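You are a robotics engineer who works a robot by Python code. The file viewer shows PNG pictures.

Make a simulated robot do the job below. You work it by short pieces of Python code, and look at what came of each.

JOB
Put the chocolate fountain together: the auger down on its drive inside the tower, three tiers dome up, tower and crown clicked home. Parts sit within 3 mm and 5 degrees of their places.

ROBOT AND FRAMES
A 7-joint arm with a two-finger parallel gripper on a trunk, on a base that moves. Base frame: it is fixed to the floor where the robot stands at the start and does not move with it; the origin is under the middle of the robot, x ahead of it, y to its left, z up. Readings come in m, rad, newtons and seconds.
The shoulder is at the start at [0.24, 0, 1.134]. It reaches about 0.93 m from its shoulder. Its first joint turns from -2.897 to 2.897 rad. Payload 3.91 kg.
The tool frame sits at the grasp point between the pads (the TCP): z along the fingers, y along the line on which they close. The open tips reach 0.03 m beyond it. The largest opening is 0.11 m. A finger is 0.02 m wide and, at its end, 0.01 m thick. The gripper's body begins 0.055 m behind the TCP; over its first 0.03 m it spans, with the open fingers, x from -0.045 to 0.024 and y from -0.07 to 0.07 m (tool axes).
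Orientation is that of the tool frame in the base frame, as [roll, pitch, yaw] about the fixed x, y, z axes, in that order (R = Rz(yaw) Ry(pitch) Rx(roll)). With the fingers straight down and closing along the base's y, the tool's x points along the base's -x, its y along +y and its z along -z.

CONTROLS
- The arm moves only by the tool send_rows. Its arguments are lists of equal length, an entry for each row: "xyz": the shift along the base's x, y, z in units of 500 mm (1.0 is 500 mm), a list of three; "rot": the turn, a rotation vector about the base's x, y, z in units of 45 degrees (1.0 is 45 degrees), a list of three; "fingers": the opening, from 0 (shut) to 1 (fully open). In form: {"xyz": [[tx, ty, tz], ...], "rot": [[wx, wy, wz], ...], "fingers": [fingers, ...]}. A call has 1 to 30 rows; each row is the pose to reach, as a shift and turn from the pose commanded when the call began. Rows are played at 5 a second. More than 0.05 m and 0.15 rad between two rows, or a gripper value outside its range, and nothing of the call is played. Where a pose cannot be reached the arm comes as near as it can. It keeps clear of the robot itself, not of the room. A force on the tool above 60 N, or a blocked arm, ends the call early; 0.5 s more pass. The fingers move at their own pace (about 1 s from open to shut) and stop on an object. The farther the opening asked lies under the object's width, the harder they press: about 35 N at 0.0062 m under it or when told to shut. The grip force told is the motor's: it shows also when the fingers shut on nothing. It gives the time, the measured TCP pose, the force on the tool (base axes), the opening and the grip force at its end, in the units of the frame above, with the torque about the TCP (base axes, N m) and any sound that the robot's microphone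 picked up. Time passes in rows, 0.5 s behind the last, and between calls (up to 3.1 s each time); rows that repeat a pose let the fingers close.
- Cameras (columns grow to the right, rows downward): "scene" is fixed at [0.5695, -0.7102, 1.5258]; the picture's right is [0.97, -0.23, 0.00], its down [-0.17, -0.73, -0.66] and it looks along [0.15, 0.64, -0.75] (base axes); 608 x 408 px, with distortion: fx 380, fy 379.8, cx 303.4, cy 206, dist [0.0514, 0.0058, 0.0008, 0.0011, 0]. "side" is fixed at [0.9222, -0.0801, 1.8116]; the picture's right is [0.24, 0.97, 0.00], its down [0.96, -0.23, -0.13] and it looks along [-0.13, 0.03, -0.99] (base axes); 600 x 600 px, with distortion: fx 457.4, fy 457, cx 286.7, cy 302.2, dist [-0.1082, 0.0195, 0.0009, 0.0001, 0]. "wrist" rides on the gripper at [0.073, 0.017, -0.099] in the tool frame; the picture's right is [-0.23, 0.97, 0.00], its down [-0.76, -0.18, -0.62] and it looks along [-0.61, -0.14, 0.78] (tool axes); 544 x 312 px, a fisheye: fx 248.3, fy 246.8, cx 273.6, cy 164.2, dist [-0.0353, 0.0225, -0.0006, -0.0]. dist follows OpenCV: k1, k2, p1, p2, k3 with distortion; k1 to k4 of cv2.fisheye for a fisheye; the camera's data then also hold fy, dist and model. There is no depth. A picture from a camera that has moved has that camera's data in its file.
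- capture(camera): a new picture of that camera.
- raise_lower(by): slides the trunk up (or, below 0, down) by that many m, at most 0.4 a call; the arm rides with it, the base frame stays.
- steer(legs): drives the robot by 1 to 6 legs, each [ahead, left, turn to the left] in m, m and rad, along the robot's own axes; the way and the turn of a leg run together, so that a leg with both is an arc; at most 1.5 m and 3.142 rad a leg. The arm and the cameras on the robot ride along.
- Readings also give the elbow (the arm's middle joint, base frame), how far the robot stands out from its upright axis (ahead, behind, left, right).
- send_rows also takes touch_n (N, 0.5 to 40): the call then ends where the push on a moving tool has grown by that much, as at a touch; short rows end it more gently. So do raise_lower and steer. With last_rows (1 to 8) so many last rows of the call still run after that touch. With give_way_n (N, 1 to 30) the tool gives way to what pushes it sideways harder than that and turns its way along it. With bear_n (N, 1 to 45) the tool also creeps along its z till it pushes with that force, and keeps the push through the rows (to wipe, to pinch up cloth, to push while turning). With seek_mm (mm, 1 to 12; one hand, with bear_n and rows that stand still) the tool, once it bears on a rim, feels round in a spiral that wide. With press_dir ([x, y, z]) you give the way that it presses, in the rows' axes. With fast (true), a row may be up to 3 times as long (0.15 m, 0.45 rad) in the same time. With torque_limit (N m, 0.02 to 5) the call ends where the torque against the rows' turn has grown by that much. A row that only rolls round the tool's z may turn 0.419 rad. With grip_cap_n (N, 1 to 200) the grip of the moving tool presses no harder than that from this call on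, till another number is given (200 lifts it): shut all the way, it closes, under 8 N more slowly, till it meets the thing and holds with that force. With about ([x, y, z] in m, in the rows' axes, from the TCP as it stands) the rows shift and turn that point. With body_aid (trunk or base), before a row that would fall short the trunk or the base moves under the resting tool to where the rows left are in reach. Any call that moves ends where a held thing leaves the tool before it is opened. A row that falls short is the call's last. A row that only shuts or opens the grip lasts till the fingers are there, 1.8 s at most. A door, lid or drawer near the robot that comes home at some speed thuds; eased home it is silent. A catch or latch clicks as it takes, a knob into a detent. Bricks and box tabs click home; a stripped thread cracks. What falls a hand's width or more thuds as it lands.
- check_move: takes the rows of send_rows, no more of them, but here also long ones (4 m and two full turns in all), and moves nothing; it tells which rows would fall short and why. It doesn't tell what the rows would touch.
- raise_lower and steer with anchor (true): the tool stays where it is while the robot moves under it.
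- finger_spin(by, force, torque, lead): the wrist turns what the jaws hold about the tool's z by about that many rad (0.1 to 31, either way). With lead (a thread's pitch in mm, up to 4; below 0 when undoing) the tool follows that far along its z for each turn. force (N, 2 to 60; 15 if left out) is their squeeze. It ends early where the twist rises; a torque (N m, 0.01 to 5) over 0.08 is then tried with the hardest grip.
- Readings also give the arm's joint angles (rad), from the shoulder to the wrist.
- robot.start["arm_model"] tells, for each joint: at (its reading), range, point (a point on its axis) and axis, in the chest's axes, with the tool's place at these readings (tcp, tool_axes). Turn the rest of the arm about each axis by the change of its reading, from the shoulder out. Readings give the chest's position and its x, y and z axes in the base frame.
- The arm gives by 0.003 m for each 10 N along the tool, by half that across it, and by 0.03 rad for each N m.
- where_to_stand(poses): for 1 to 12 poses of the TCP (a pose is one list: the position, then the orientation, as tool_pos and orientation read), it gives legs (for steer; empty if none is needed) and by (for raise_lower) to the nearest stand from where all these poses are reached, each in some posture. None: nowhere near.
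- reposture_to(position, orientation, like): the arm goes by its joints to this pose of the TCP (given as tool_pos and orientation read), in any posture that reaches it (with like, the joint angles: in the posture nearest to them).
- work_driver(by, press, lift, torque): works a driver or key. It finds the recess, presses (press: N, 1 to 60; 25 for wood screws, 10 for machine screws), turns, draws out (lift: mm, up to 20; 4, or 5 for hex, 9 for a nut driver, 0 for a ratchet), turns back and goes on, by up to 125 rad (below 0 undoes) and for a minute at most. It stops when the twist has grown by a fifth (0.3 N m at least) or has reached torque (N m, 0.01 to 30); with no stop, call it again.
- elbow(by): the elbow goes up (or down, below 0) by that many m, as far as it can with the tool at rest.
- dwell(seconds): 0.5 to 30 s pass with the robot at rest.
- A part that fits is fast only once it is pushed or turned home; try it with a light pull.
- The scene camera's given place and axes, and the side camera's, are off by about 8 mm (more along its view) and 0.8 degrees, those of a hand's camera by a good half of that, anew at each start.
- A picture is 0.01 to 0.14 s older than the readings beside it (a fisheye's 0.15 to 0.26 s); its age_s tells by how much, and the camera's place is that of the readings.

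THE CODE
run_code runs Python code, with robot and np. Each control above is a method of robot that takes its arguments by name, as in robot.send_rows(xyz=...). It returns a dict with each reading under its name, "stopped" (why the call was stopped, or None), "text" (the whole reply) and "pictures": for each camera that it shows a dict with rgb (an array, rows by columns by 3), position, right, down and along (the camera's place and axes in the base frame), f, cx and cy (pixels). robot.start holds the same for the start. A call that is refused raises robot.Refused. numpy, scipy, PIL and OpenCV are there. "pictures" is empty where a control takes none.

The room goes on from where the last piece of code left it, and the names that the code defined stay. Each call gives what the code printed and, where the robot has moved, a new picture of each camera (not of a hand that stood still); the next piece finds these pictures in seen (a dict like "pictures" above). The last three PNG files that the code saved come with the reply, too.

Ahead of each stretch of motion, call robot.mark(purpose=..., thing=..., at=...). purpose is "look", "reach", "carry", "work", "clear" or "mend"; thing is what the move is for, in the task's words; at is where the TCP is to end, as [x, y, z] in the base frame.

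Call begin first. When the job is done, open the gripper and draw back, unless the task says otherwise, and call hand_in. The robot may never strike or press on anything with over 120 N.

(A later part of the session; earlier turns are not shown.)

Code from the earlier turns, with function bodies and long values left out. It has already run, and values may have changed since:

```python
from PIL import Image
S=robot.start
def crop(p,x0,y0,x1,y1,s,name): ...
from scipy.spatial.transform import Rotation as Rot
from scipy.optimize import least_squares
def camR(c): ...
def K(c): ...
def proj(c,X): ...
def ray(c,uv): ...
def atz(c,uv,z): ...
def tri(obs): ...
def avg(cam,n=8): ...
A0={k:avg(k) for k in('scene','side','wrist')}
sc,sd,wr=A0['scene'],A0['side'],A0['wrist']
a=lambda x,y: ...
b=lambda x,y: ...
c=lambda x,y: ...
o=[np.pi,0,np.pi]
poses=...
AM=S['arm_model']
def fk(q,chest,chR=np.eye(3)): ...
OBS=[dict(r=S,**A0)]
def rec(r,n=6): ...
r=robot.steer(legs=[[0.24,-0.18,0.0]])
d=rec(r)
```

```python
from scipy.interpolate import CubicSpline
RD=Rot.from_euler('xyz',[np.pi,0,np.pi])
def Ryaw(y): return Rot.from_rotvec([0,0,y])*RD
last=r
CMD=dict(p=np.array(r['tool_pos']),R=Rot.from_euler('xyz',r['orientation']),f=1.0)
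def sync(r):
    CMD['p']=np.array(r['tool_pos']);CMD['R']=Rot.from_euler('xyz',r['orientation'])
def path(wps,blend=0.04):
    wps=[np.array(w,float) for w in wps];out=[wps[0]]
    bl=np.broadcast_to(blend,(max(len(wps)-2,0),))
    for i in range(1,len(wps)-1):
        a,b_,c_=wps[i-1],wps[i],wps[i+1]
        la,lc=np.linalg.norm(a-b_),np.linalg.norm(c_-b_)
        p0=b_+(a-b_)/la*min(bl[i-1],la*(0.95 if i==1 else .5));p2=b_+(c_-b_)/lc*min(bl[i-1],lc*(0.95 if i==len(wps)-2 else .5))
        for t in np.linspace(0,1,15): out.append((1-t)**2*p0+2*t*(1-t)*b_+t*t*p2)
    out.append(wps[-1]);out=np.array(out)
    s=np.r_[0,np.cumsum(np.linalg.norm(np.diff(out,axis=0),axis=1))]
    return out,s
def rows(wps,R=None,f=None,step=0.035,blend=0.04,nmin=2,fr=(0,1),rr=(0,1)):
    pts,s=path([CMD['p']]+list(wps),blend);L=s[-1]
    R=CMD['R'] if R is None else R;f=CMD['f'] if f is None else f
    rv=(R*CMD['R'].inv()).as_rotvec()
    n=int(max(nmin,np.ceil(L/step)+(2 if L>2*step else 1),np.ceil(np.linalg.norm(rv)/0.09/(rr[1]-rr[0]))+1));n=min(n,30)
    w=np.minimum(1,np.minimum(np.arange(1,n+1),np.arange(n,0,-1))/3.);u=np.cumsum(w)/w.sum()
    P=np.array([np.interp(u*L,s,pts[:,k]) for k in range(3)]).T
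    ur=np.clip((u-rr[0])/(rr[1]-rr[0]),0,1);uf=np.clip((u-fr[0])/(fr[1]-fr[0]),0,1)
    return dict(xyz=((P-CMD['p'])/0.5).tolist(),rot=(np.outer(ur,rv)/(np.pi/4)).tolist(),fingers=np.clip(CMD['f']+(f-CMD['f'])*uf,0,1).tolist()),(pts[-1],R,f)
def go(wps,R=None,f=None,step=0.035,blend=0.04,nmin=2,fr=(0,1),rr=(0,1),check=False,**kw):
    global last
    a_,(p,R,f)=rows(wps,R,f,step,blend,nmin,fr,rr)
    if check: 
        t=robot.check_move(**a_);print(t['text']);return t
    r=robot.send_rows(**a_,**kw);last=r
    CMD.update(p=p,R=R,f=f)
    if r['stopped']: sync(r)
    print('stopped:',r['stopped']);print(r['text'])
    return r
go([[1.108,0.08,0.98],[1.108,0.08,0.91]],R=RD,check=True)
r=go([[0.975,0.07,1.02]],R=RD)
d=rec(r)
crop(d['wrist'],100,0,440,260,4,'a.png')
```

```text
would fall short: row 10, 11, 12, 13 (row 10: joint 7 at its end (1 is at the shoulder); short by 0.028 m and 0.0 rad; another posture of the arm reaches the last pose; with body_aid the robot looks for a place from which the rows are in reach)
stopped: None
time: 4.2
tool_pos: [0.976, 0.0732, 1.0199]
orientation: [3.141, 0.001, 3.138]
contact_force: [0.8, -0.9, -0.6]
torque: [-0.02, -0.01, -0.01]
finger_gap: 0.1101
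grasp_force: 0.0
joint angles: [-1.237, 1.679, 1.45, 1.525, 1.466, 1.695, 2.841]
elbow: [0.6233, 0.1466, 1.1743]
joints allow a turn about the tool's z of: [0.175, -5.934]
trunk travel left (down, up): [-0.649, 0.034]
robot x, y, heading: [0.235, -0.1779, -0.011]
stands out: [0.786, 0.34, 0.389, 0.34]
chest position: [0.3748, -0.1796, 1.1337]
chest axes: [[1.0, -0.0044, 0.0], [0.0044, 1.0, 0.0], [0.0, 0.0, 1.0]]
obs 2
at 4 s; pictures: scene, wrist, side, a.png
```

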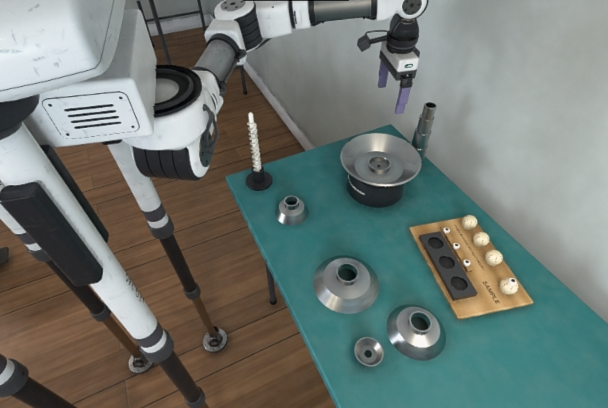

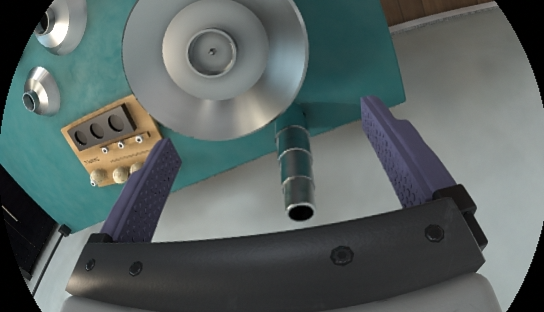

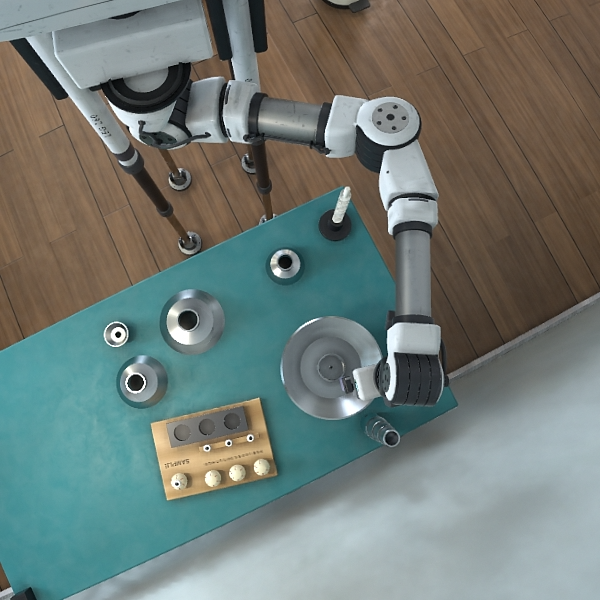

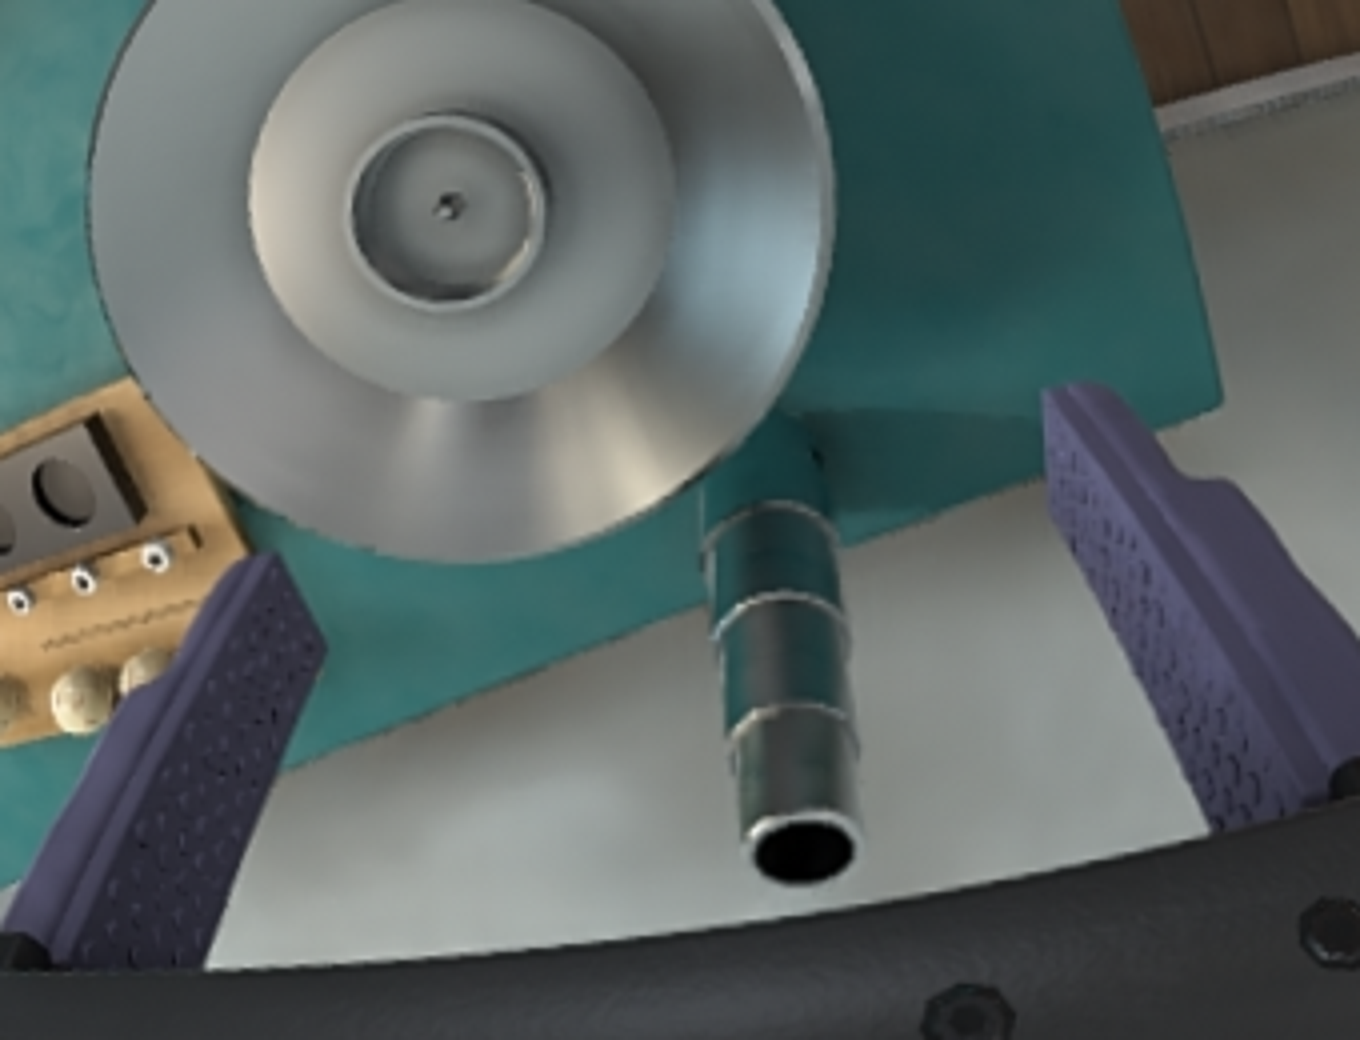

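```python
from PIL import ImageDraw
def tile(items,name,cols=3,half=20,s=10):
    W=2*half*s;n=len(items);im=Image.new('RGB',(W*cols,W*((n+cols-1)//cols)))
    for i,it in enumerate(items):
        c_,uv=it[:2];x0,y0=int(round(uv[0]))-half,int(round(uv[1]))-half
        t=Image.fromarray(np.clip(255*(c_['rgb']/255.)**0.75,0,255).astype(np.uint8)).crop((x0,y0,x0+2*half,y0+2*half)).resize((W,W),Image.BICUBIC)
        dr=ImageDraw.Draw(t);dr.text((3,3),f'{i}: {x0},{y0}',fill=(255,255,0))
        if len(it)>2:
            for q in it[2]:
                x,y=(q[0]+.5-x0)*s,(q[1]+.5-y0)*s;dr.ellipse((x-1.5,y-1.5,x+1.5,y+1.5),fill=(255,0,0))
        im.paste(t,((i%cols)*W,(i//cols)*W))
    im.save(name)
def pose(r): return np.array(r['tool_pos']),Rot.from_euler('xyz',r['orientation'])
def tips(g): return np.array([[.01,-g/2,.03],[-.01,-g/2,.03],[.01,g/2,.03],[-.01,g/2,.03],[.01,-g/2-.01,.03],[-.01,-g/2-.01,.03],[.01,g/2+.01,.03],[-.01,g/2+.01,.03]])
its=[]
for o_ in OBS:
    p,R=pose(o_['r']);T=R.apply(tips(.11))+p
    uv=proj(o_['scene'],T);its.append((o_['scene'],uv[0],uv));its.append((o_['scene'],uv[2],uv))
    uv=proj(o_['side'],T);its.append((o_['side'],uv[0],uv))
tile(its,'a.png')
uv=proj(o_['wrist'],T)
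tile([(o_['wrist'],uv[:2].mean(0),uv),(o_['wrist'],uv[2:4].mean(0),uv)],'b.png',2,30,10)
for o_ in OBS:
    p,R=pose(o_['r']);w=o_['wrist']
    print(R.inv().apply(w['position']-p),R.inv().apply(camR(w)).ravel())
    pp,RR=fk(o_['r']['joint angles'],np.array(o_['r']['chest position']),np.array(o_['r']['chest axes']).T);print('fk',pp[-1]-p)
```

```text
[ 0.074   0.0164 -0.0981] [-0.2281  0.9736  0.0033 -0.7622 -0.1764 -0.6228 -0.6058 -0.1446  0.7823]
fk [-0.0006  0.0004 -0.0014]
[ 0.0736  0.0181 -0.0975] [-0.227   0.9739 -0.0008 -0.7619 -0.1781 -0.6227 -0.6066 -0.1408  0.7825]
fk [ 0.0011  0.001  -0.0005]
[ 0.0723  0.0164 -0.0974] [-0.2277  0.9737  0.0022 -0.7634 -0.1771 -0.6212 -0.6044 -0.1431  0.7837]
fk [ 0.0013 -0.0018  0.0004]
at 4 s; pictures: a.png, b.png
```

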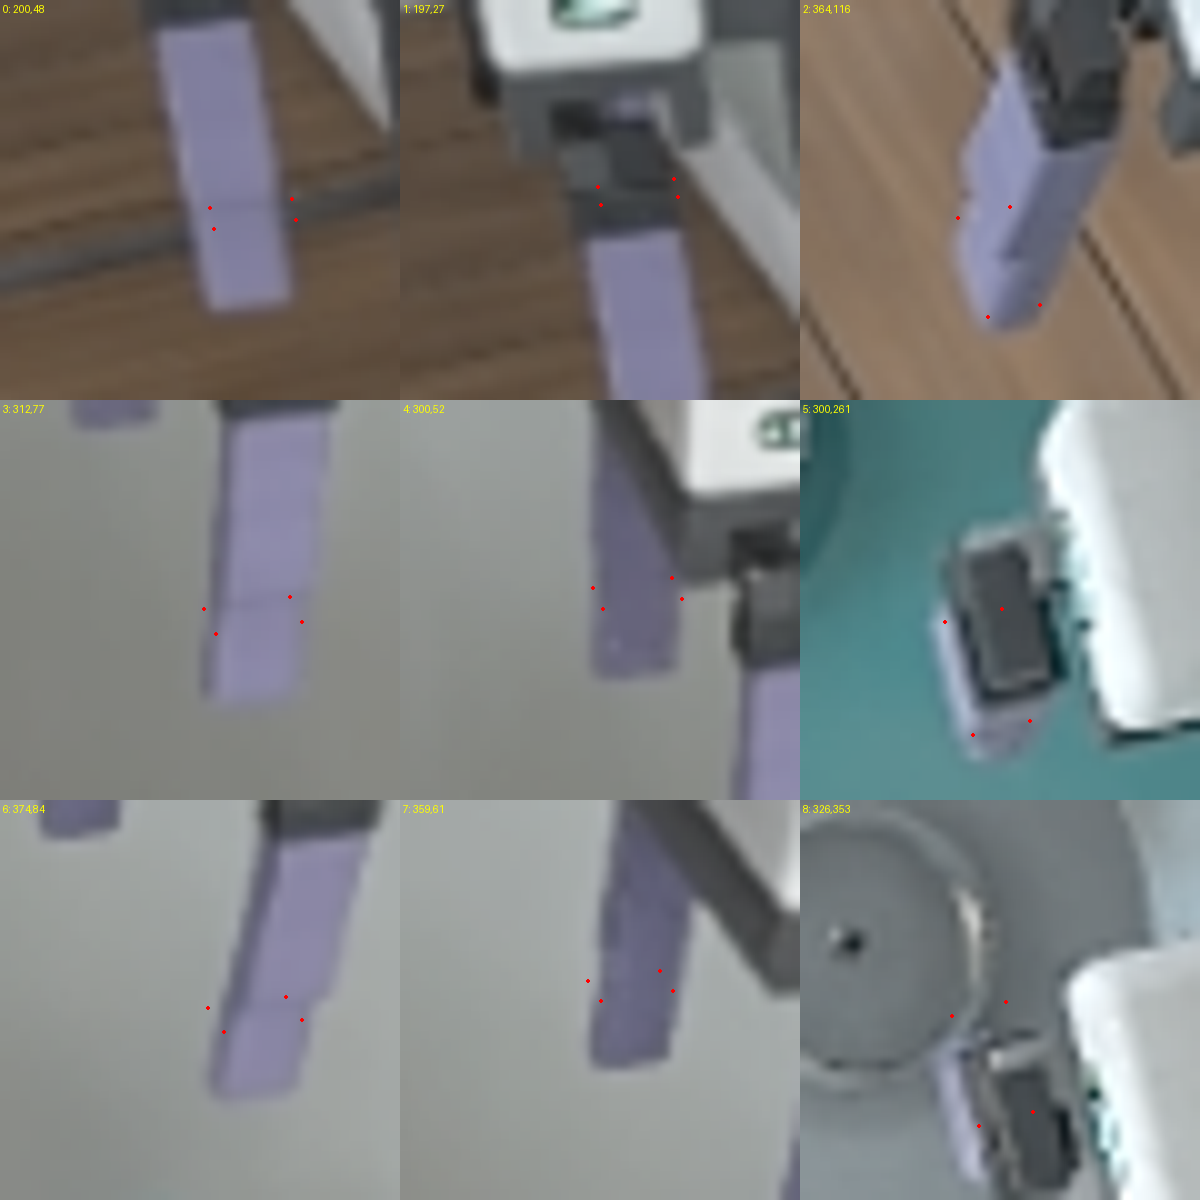

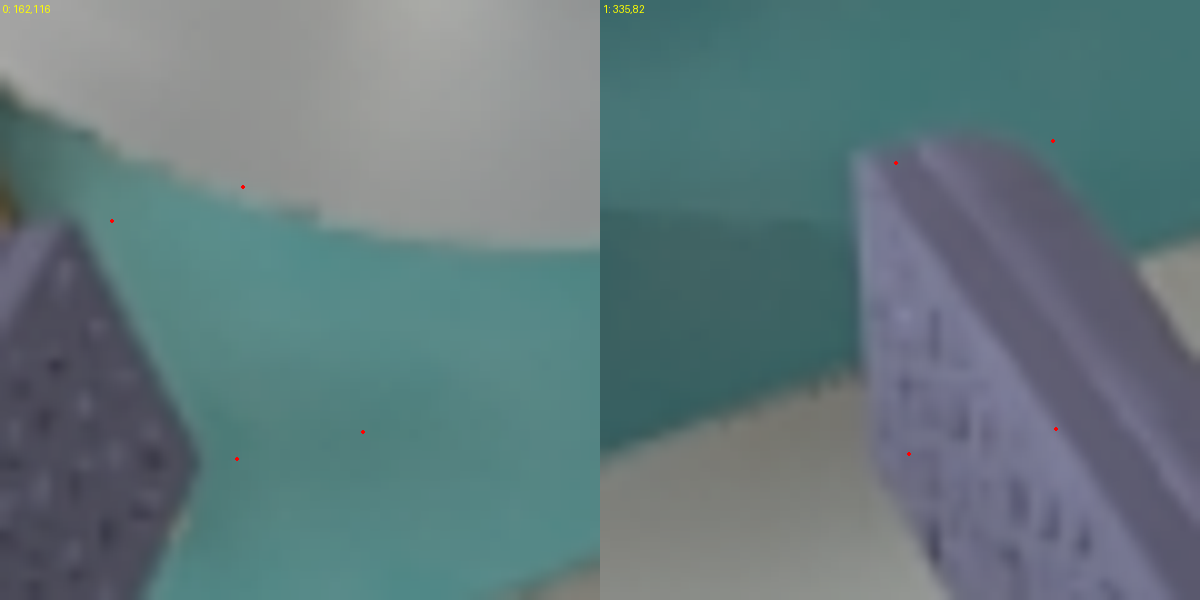

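```python
from scipy.ndimage import map_coordinates
WT=np.array([0.073,0.017,-0.099]); WR=np.array([[-.2276,.9738,0],[-.7625,-.1778,-.6221],[-.6057,-.1418,.7829]]);u_,_,v_=np.linalg.svd(WR);WR=u_@v_
def obs_pose(o):
    if 'pose' not in o:
        p,R=pose(o['r']);w=o['wrist'];R2=Rot.from_matrix(camR(w).T@WR);p2=w['position']-R2.apply(WT)
        o['pose']=((p+p2)/2,Rot.concatenate([R,R2]).mean())
    return o['pose']
PAR={};PRI={}
def addp(n,v,s): PAR[n]=np.atleast_1d(np.array(v,float));PRI[n]=(PAR[n].copy(),np.broadcast_to(np.array(s,float),PAR[n].shape))
addp('wrist',np.zeros(6),[.006]*3+[.009]*3);addp('scene',np.zeros(6),[.012]*3+[.014]*3);addp('side',np.zeros(6),[.012]*3+[.014]*3)
addp('fing',[.01,.03,0],[.0005,.001,.0003])
def tool(P,i):
    if f't{i}' not in PAR: addp(f't{i}',np.zeros(6),[.0007]*3+[.0013]*3)
    p,R=obs_pose(OBS[i]);d=P.get(f't{i}',PAR[f't{i}']);return p+d[:3],Rot.from_rotvec(d[3:])*R
def wcam(P,p,R):
    c=dict(OBS[0]['wrist']);d=P['wrist'];M=R.apply(Rot.from_rotvec(d[3:]).apply(WR))
    c.update(position=p+R.apply(WT+d[:3]),right=M[0],down=M[1],along=M[2]);return c
def cam(P,i,k):
    if k=='wrist':
        c=wcam(P,*tool(P,i));c['rgb']=OBS[i][k]['rgb'];return c
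    c=dict(OBS[i][k]);d=P[k];M=Rot.from_rotvec(d[3:]).apply(camR(c));c.update(position=c['position']+d[:3],right=M[0],down=M[1],along=M[2]);return c
def fcorner(P,i,sx,sy,z=None):
    p,R=tool(P,i);f=P['fing'];g=OBS[i]['r']['finger_gap']/2+f[2]
    z=np.atleast_1d(f[1] if z is None else z)
    return p+R.apply(np.c_[np.full(len(z),sx*f[0]),np.full(len(z),sy*g),z])
PTS=[]  # (i,cam,fn,uv,sigma)
def pt(name,init,obs,sig=0.6):
    if name not in PAR: addp(name,init,.1)
    for i,k,uv in obs: PTS.append((i,k,(lambda P,n=name:P[n]),np.array(uv,float),sig,name))
for sx,sy,uv in[(1,-1,(169,137)),(-1,-1,(181.8,161.7)),(1,1,(359.7,96.7)),(-1,1,(361.5,128))]:
    PTS.append((2,'wrist',(lambda P,a=sx,b=sy:fcorner(P,2,a,b)),np.array(uv),.5,'f'))
for i,sx,uv in[(1,1,(318.7,79.5)),(1,-1,(327.3,78.6)),(2,1,(377.4,87.5)),(2,-1,(385.4,86.5))]:
    PTS.append((i,'scene',(lambda P,a=sx,i=i:fcorner(P,i,a,1)),np.array(uv),.4,'f'))
PTS.append((0,'side',(lambda P:fcorner(P,0,-1,-1)),np.array((386.8,147.7)),.8,'f'))
w0=lambda x,y:(x/4-.5,y/4-.5);w1=lambda x,y:(100+x/4-.5,y/4-.5)
pt('c1',[.526,.156,.71],[(0,'scene',a(30,483)),(0,'side',c(377,64))],1)
pt('c2',[1.12,.297,.71],[(0,'scene',a(855,221)),(0,'side',(457.5,405)),(2,'wrist',w1(1224,404))],.8)
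pt('m_sock',[.955,.011,.8],[(0,'scene',a(797,417)),(0,'side',c(326,791)),(0,'wrist',w0(843,940)),(1,'wrist',w1(629,566)),(2,'wrist',w1(446,214))],1)
pt('m_tow',[1.108,.08,.925],[(0,'scene',a(1053,126)),(0,'side',c(567,1072)),(2,'wrist',w1(803,851))],1)
pt('m_small',[.69,-.03,.76],[(0,'scene',a(357,601)),(0,'side',c(140,367)),(0,'wrist',w0(597,570))],1)
pt('m_big',[.77,-.28,.76],[(0,'scene',b(287,361)),(0,'side',(187.3,319.8)),(0,'wrist',w0(386,748)),(1,'wrist',(92,86.5))],1)
pt('m_mid',[.88,-.43,.76],[(0,'scene',b(653,608)),(0,'side',(135.2,382.5)),(0,'wrist',w0(360,868)),(1,'wrist',(77.5,147)),(2,'wrist',(28.5,102))],1)
pt('b1',[.96,-.16,.72],[(0,'scene',b(597,137)),(0,'side',c(38,911)),(2,'wrist',w1(132,378))],1)
EDG=[] # (i,cam,fn,uv[N],n[N],sigma)
def solve(free=None,verbose=True):
    for i in range(len(OBS)): tool(PAR,i)
    names=list(PAR) if free is None else free
    sz=[len(PAR[n]) for n in names];off=np.r_[0,np.cumsum(sz)]
    def un(x):
        P=dict(PAR)
        for j,n in enumerate(names): P[n]=x[off[j]:off[j+1]]
        return P
    def res(x,split=False):
        P=un(x);cs={};out=[]
        def C(i,k):
            key=(i if k=='wrist' else 0,k)
            if key not in cs: cs[key]=cam(P,i,k)
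            return cs[key]
        for i,k,fn,uv,s,n in PTS: out.append((proj(C(i,k),fn(P))[0]-uv)/s)
        for i,k,fn,uv,nn,s,n in EDG: out.append(((proj(C(i,k),fn(P))-uv)*nn).sum(1)/s)
        if split: return out
        out=np.concatenate(out);out=np.sign(out)*np.sqrt(2*2.25*(np.sqrt(1+out**2/2.25)-1)+1e-30)
        return np.concatenate([out]+[(P[n]-PRI[n][0])/PRI[n][1] for n in names])
    s=least_squares(res,np.concatenate([PAR[n] for n in names]),x_scale=1e-3,max_nfev=15,diff_step=None)
    PAR.update(un(s.x));sg=np.sqrt(np.diag(np.linalg.inv(s.jac.T@s.jac)))
    if verbose:
        print('cost',s.cost,len(s.fun))
        for j,n in enumerate(names): print(n,PAR[n],'+-',np.round(sg[off[j]:off[j+1]]*1000,1))
    return res(s.x,True)
rs=solve()
for q,e in zip(PTS,rs): print(q[5],q[0],q[1],np.round(e*q[4],1))
```

```text
cost 12.078198557413064 137
wrist [-0.0058  0.0043  0.0117 -0.0019 -0.0063 -0.0047] +- [0.7 0.8 1.2 4.9 4.9 3. ]
scene [0.0035 0.0019 0.0094 0.0072 0.0009 0.0009] +- [5.1 6.9 6.6 7.3 5.1 4.5]
side [-0.0011  0.0007 -0.0002  0.0011  0.0024  0.0016] +- [7.5 6.7 3.8 7.1 7.6 3.9]
fing [0.0099 0.0298 0.0001] +- [0.2 1.  0.3]
c1 [0.529  0.1618 0.7313] +- [3.2 4.1 6.7]
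c2 [1.112  0.2895 0.7343] +- [3.8 4.4 6.7]
m_sock [0.9518 0.011  0.827 ] +- [1.6 1.5 3. ]
m_tow [1.1012 0.0775 0.9466] +- [2.5 1.3 2.7]
m_small [ 0.6943 -0.0289  0.7849] +- [2.  2.2 3.2]
m_big [ 0.7742 -0.2749  0.7828] +- [2.1 2.6 3.5]
m_mid [ 0.8853 -0.421   0.7809] +- [2.4 3.2 3.8]
b1 [ 0.9809 -0.1629  0.756 ] +- [2.2 2.6 3.9]
t0 [ 0.      0.      0.0001  0.     -0.0002  0.0001] +- [0.7 0.7 0.7 1.3 1.3 1.2]
t1 [ 0.0001  0.0001 -0.0002  0.0001 -0.0001  0.0003] +- [0.6 0.6 0.6 1.2 1.3 1.3]
t2 [-0.0001 -0.0001  0.     -0.0001  0.0001 -0.0004] +- [0.7 0.6 0.7 1.3 1.3 1.3]
f 2 wrist [-0.2 -0.3]
f 2 wrist [0.4 0.3]
f 2 wrist [0.1 0.1]
f 2 wrist [-0.2 -0.1]
f 1 scene [ 0.4 -0. ]
f 1 scene [-0.4 -0.1]
f 2 scene [ 0.4 -0. ]
f 2 scene [-0.4  0. ]
f 0 side [0.2 0.1]
c1 0 scene [-0.1 -0. ]
c1 0 side [-0.   0.1]
c2 0 scene [-0.   0.1]
c2 0 side [ 0.4 -0.4]
c2 2 wrist [-0.3  0.3]
m_sock 0 scene [0.  0.7]
m_sock 0 side [-0.  -0.1]
m_sock 0 wrist [0.5 0.7]
m_sock 1 wrist [ 0.6 -0.3]
m_sock 2 wrist [-0.5 -0. ]
m_tow 0 scene [-0.2  0.4]
m_tow 0 side [-0.2 -0.1]
m_tow 2 wrist [0.2 0.2]
m_small 0 scene [0.  0.2]
m_small 0 side [ 0.2 -0.1]
m_small 0 wrist [-0.1  0.1]
m_big 0 scene [ 0.2 -0. ]
m_big 0 side [0.2 0.1]
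m_big 0 wrist [-0.3 -0.1]
m_big 1 wrist [-0.1 -0.1]
m_mid 0 scene [-0.2  0.3]
m_mid 0 side [0.2 0.2]
m_mid 0 wrist [ 0.3 -0.1]
m_mid 1 wrist [0.5 0.6]
m_mid 2 wrist [-0.7 -0.3]
b1 0 scene [ 0.4 -1.1]
b1 0 side [-2.   0.2]
b1 2 wrist [ 0.6 -0.6]
at 4 s; pictures: none, as the robot has not moved
```

```python
for n,xy in dict(base=PAR['m_sock'][:2],tow=PAR['m_tow'][:2],small=PAR['m_small'][:2],big=PAR['m_big'][:2],mid=PAR['m_mid'][:2]).items(): addp(n,xy,.05)
csc,csd=cam(PAR,0,'scene'),cam(PAR,0,'side')
X,_=tri([(csc,b(395,758)),(csd,(115.8,333.8))]);addp('crown',X[:2],.05);print('crown',X)
Xa,_=tri([(csc,a(152,166)),(csd,c(390,74))]);print('auger',Xa)
Xs,_=tri([(csc,a(195,498)),(csd,c(340,219))]);addp('stand',Xs[:2],.05);print('stand',Xs)
def circ(P,o,n,th):
    z,r_=P[o+'.'+n];return np.c_[P[o][0]+r_*np.cos(th),P[o][1]+r_*np.sin(th),np.full(len(th),z)]
def fitc(o,n,pts,z0):
    def f(x): return np.concatenate([np.linalg.norm(atz(cam(PAR,i,k),uv,x[0])[:,:2]-PAR[o],axis=1)-x[1] for i,k,uv in pts])
    s=least_squares(f,[z0,.03]);addp(o+'.'+n,s.x,.05);print(o,n,s.x,np.abs(s.fun).max())
s6=lambda x,y:(90+x/6-.5,270+y/6-.5)
fitc('base','rim',[(1,'wrist',[w1(354,540),w1(909,560),w1(630,325),w1(650,792)])],.84)
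fitc('base','floor',[(1,'wrist',[w1(469,530),w1(792,540),w1(630,401),w1(640,675)])],.81)
fitc('base','so',[(1,'wrist',[w1(553,562),w1(705,567),w1(630,503),w1(630,631)])],.83)
fitc('base','si',[(1,'wrist',[w1(561,562),w1(697,567),w1(630,510),w1(630,622)])],.83)
fitc('tow','ti',[(2,'wrist',[w1(753,853),w1(854,846),w1(802,820),w1(802,883)])],.94)
fitc('big','rim',[(0,'side',[s6(419,310),s6(809,310),s6(610,113),s6(610,508)])],.73)
fitc('big','sh',[(0,'side',[s6(460,310),s6(740,310),s6(600,170),s6(600,449)])],.76)
fitc('big','ti',[(0,'side',[s6(530,300),s6(644,300),s6(587,244),s6(587,359)])],.78)
fitc('mid','rim',[(0,'side',[s6(157,670),s6(467,670),s6(312,511),s6(312,832)])],.73)
fitc('mid','sh',[(0,'side',[s6(180,675),s6(407,675),s6(295,560),s6(295,792)])],.76)
fitc('mid','ti',[(0,'side',[s6(226,678),s6(322,678),s6(274,629),s6(274,727)])],.78)
fitc('small','rim',[(0,'side',[c(64,385),c(218,385),c(141,310),c(141,461)])],.73)
fitc('small','sh',[(0,'side',[c(82,375),c(201,375),c(141,316),c(141,434)])],.76)
fitc('small','ti',[(0,'side',[c(113,367),c(168,367),c(141,339),c(141,395)])],.78)
fitc('crown','rim',[(0,'side',[s6(83,386),s6(233,386),s6(158,309),s6(158,463)])],.76)
fitc('stand','rim',[(0,'side',[c(275,219),c(406,219),c(340,155),c(340,283)])],.74)
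TH=np.linspace(0,2*np.pi,48,endpoint=False)
def overlay(c_,X,box,s,name,uvs=None,gam=.8):
    x0,y0,x1,y1=box
    t=Image.fromarray(np.clip(255*(c_['rgb']/255.)**gam,0,255).astype(np.uint8)).crop(box).resize(((x1-x0)*s,(y1-y0)*s),Image.BICUBIC);dr=ImageDraw.Draw(t)
    for U,col in((proj(c_,X) if X is not None else [],(255,0,0)),(uvs if uvs is not None else [],(255,255,0))):
        for q in U:
            x,y=(q[0]+.5-x0)*s,(q[1]+.5-y0)*s;dr.ellipse((x-1,y-1,x+1,y+1),fill=col)
    t.save(name)
def allc(): return np.vstack([circ(PAR,*n.split('.'),TH) for n in PAR if '.' in n])
overlay(cam(PAR,1,'wrist'),allc(),(20,0,350,240),4,'a.png')
overlay(cam(PAR,2,'wrist'),allc(),(0,0,350,240),4,'b.png')
overlay(cam(PAR,0,'scene'),allc(),(230,90,470,380),4,'c.png')
```

```text
crown [ 0.7646 -0.4498  0.7644]
auger [0.624  0.1119 0.9766]
stand [0.6243 0.1116 0.7448]
base rim [0.8485 0.1084] 0.0011166436195523127
base floor [0.8159 0.0666] 0.0017038888702659571
base so [0.8306 0.0304] 0.0011755607102747964
base si [0.8294 0.027 ] 0.0010665313153571596
tow ti [0.9469 0.0126] 0.00011818691369760992
big rim [0.7402 0.0778] 0.0018362530404032879
big sh [0.7613 0.0543] 0.0006266996405603631
big ti [0.7853 0.0218] 0.0001757480136502093
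mid rim [0.7372 0.0622] 0.001617465911509658
mid sh [0.7597 0.0443] 0.000586982913148848
mid ti [0.7822 0.0183] 0.0005313913755975244
small rim [0.7348 0.0463] 0.00019501950536721796
small sh [0.7633 0.0351] 0.0005164143888628028
small ti [0.7839 0.0161] 0.0005814739991166704
crown rim [0.7643 0.0299] 0.0005851851976660279
stand rim [0.7453 0.04  ] 0.0005509675713465806
at 4 s; pictures: a.png, b.png, c.png
```

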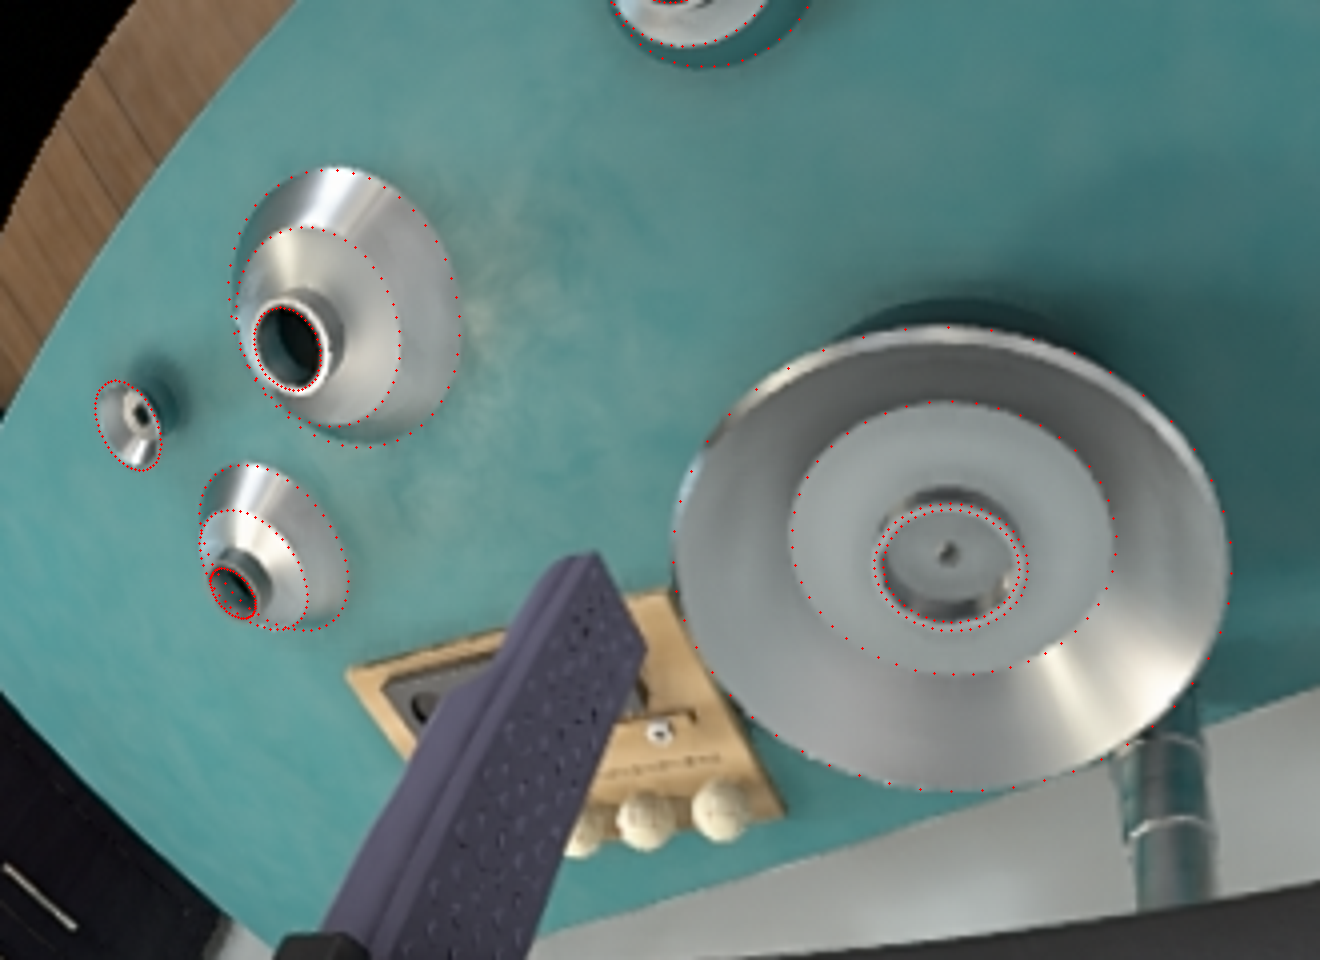

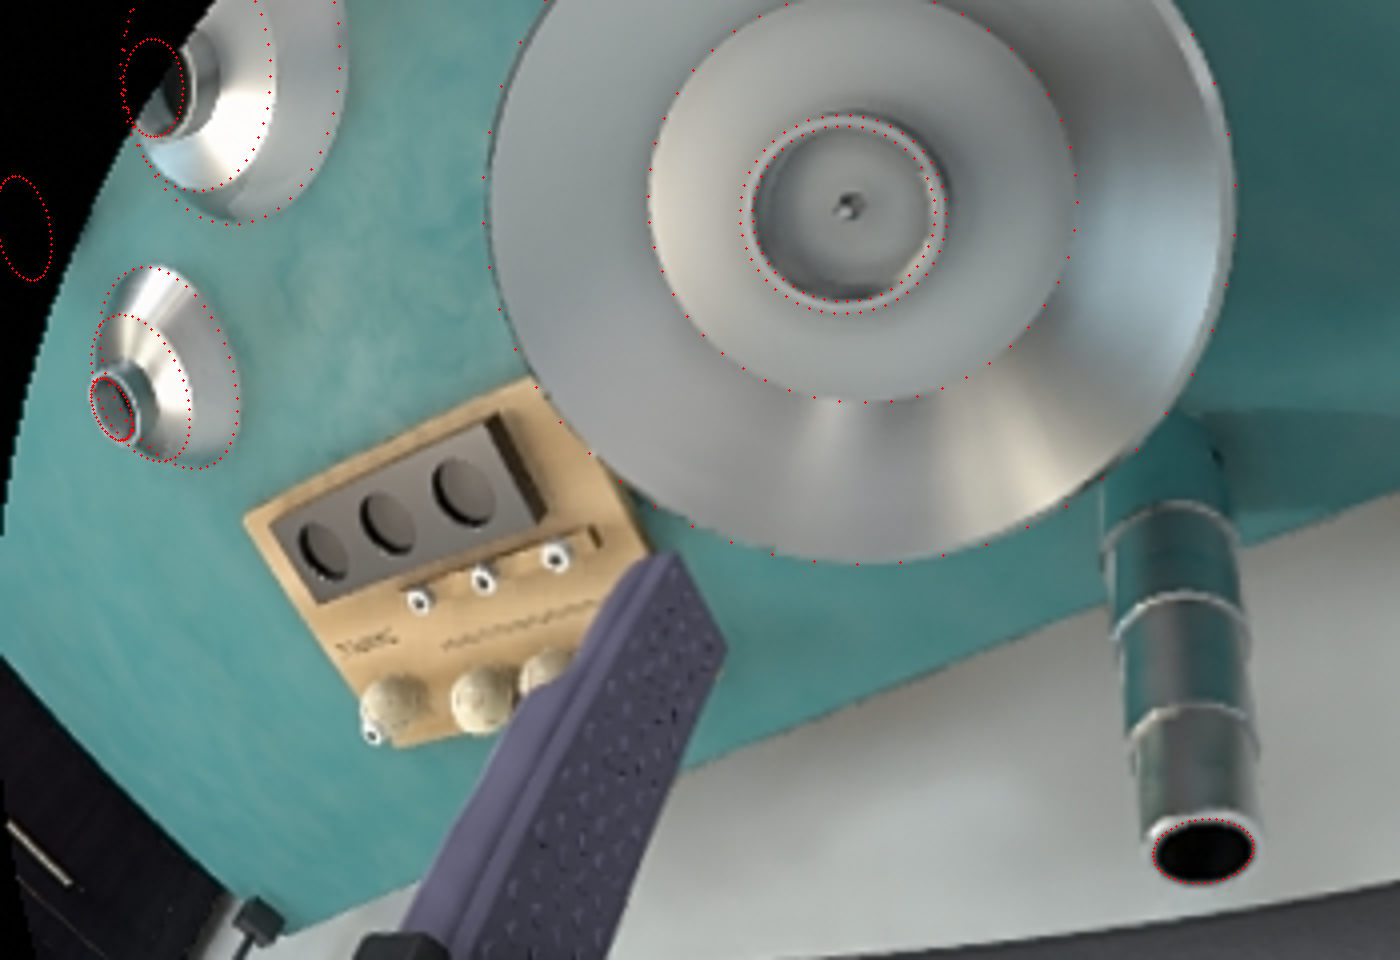

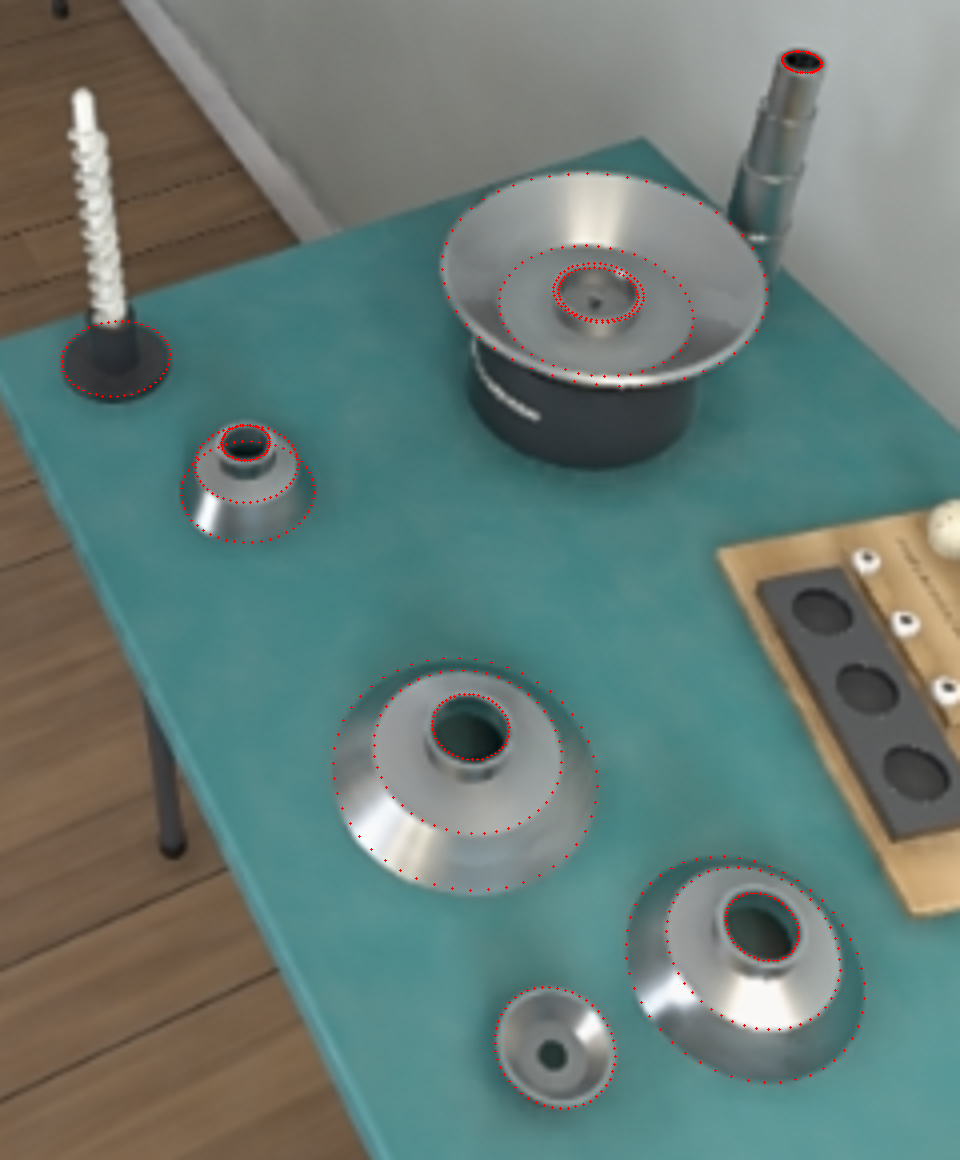

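```python
fitc('tow','to',[(2,'wrist',[w1(743,850),w1(862,843),w1(800,811)])],.94)
fitc('tow','s3',[(2,'wrist',[w1(727,748),w1(858,740),w1(790,703)])],.9)
fitc('tow','s2',[(2,'wrist',[w1(714,640),w1(850,632),w1(778,592)])],.85)
fitc('tow','s1',[(2,'wrist',[w1(702,555),w1(840,545),w1(768,500)])],.8)
Y=0.35
tx,ty=PAR['tow'];bx,by=PAR['base']
go([[tx,ty,1.0],[tx,ty,.93],[tx,ty,1.08],[bx,by,1.08],[bx,by,1.01]],R=Ryaw(Y),rr=(0,.2),blend=.001,check=True)
```

```text
tow to [0.9461 0.015 ] 0.0002152637964996755
tow s3 [0.9104 0.0183] 0.0001303486167629625
tow s2 [0.8639 0.0217] 0.00023550956939194165
tow s1 [0.8133 0.0247] 8.573269482677753e-05
every row is in reach
at 4 s; pictures: scene, wrist, side
```

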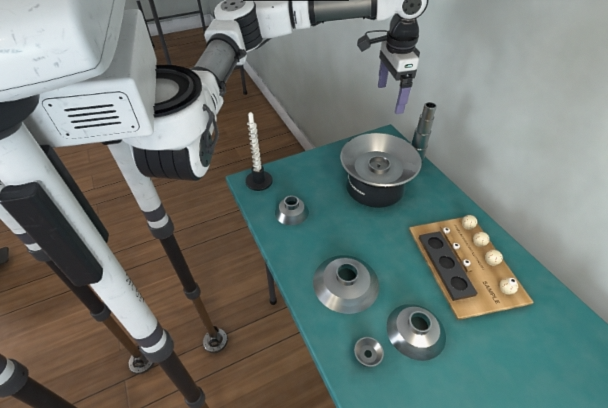

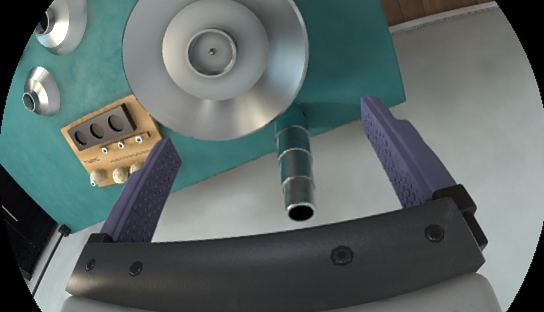

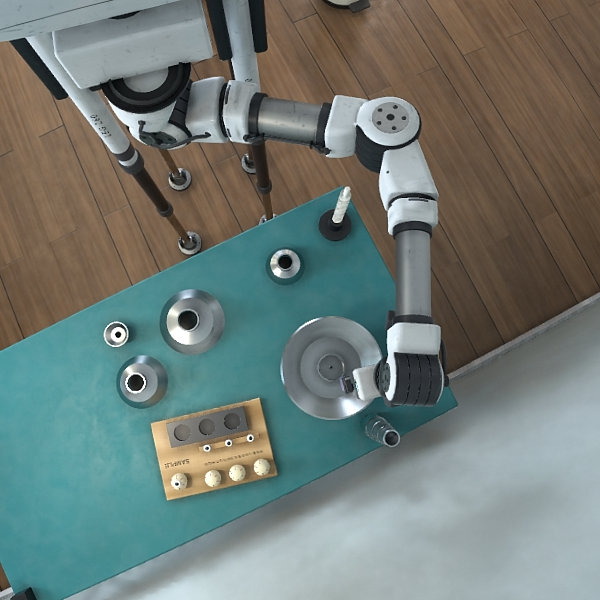

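```python
robot.mark(purpose='reach',thing='tower',at=[float(tx),float(ty),0.944])
r=go([[tx,ty,1.005],[tx,ty,0.985]],R=Ryaw(Y),f=0.55,rr=(0,.8))
d=rec(r)
overlay(cam(PAR,3,'wrist'),allc(),(100,0,420,240),4,'a.png')
```

```text
stopped: None
time: 5.9
tool_pos: [1.1018, 0.0776, 0.9839]
orientation: [-3.138, 0.0, -2.797]
contact_force: [-0.5, 0.2, -0.7]
torque: [-0.03, -0.01, -0.01]
finger_gap: 0.0609
grasp_force: 0.1
joint angles: [-0.84, 1.648, 1.541, 0.887, 1.525, 1.644, 2.742]
elbow: [0.7424, 0.0606, 1.1631]
joints allow a turn about the tool's z of: [0.175, -5.76]
trunk travel left (down, up): [-0.649, 0.034]
robot x, y, heading: [0.235, -0.1779, -0.011]
stands out: [0.914, 0.34, 0.34, 0.34]
chest position: [0.3747, -0.1796, 1.1337]
chest axes: [[1.0, -0.0044, 0.0001], [0.0044, 1.0, 0.0], [-0.0001, 0.0, 1.0]]
obs 3
at 6 s; pictures: scene, wrist, side, a.png
```

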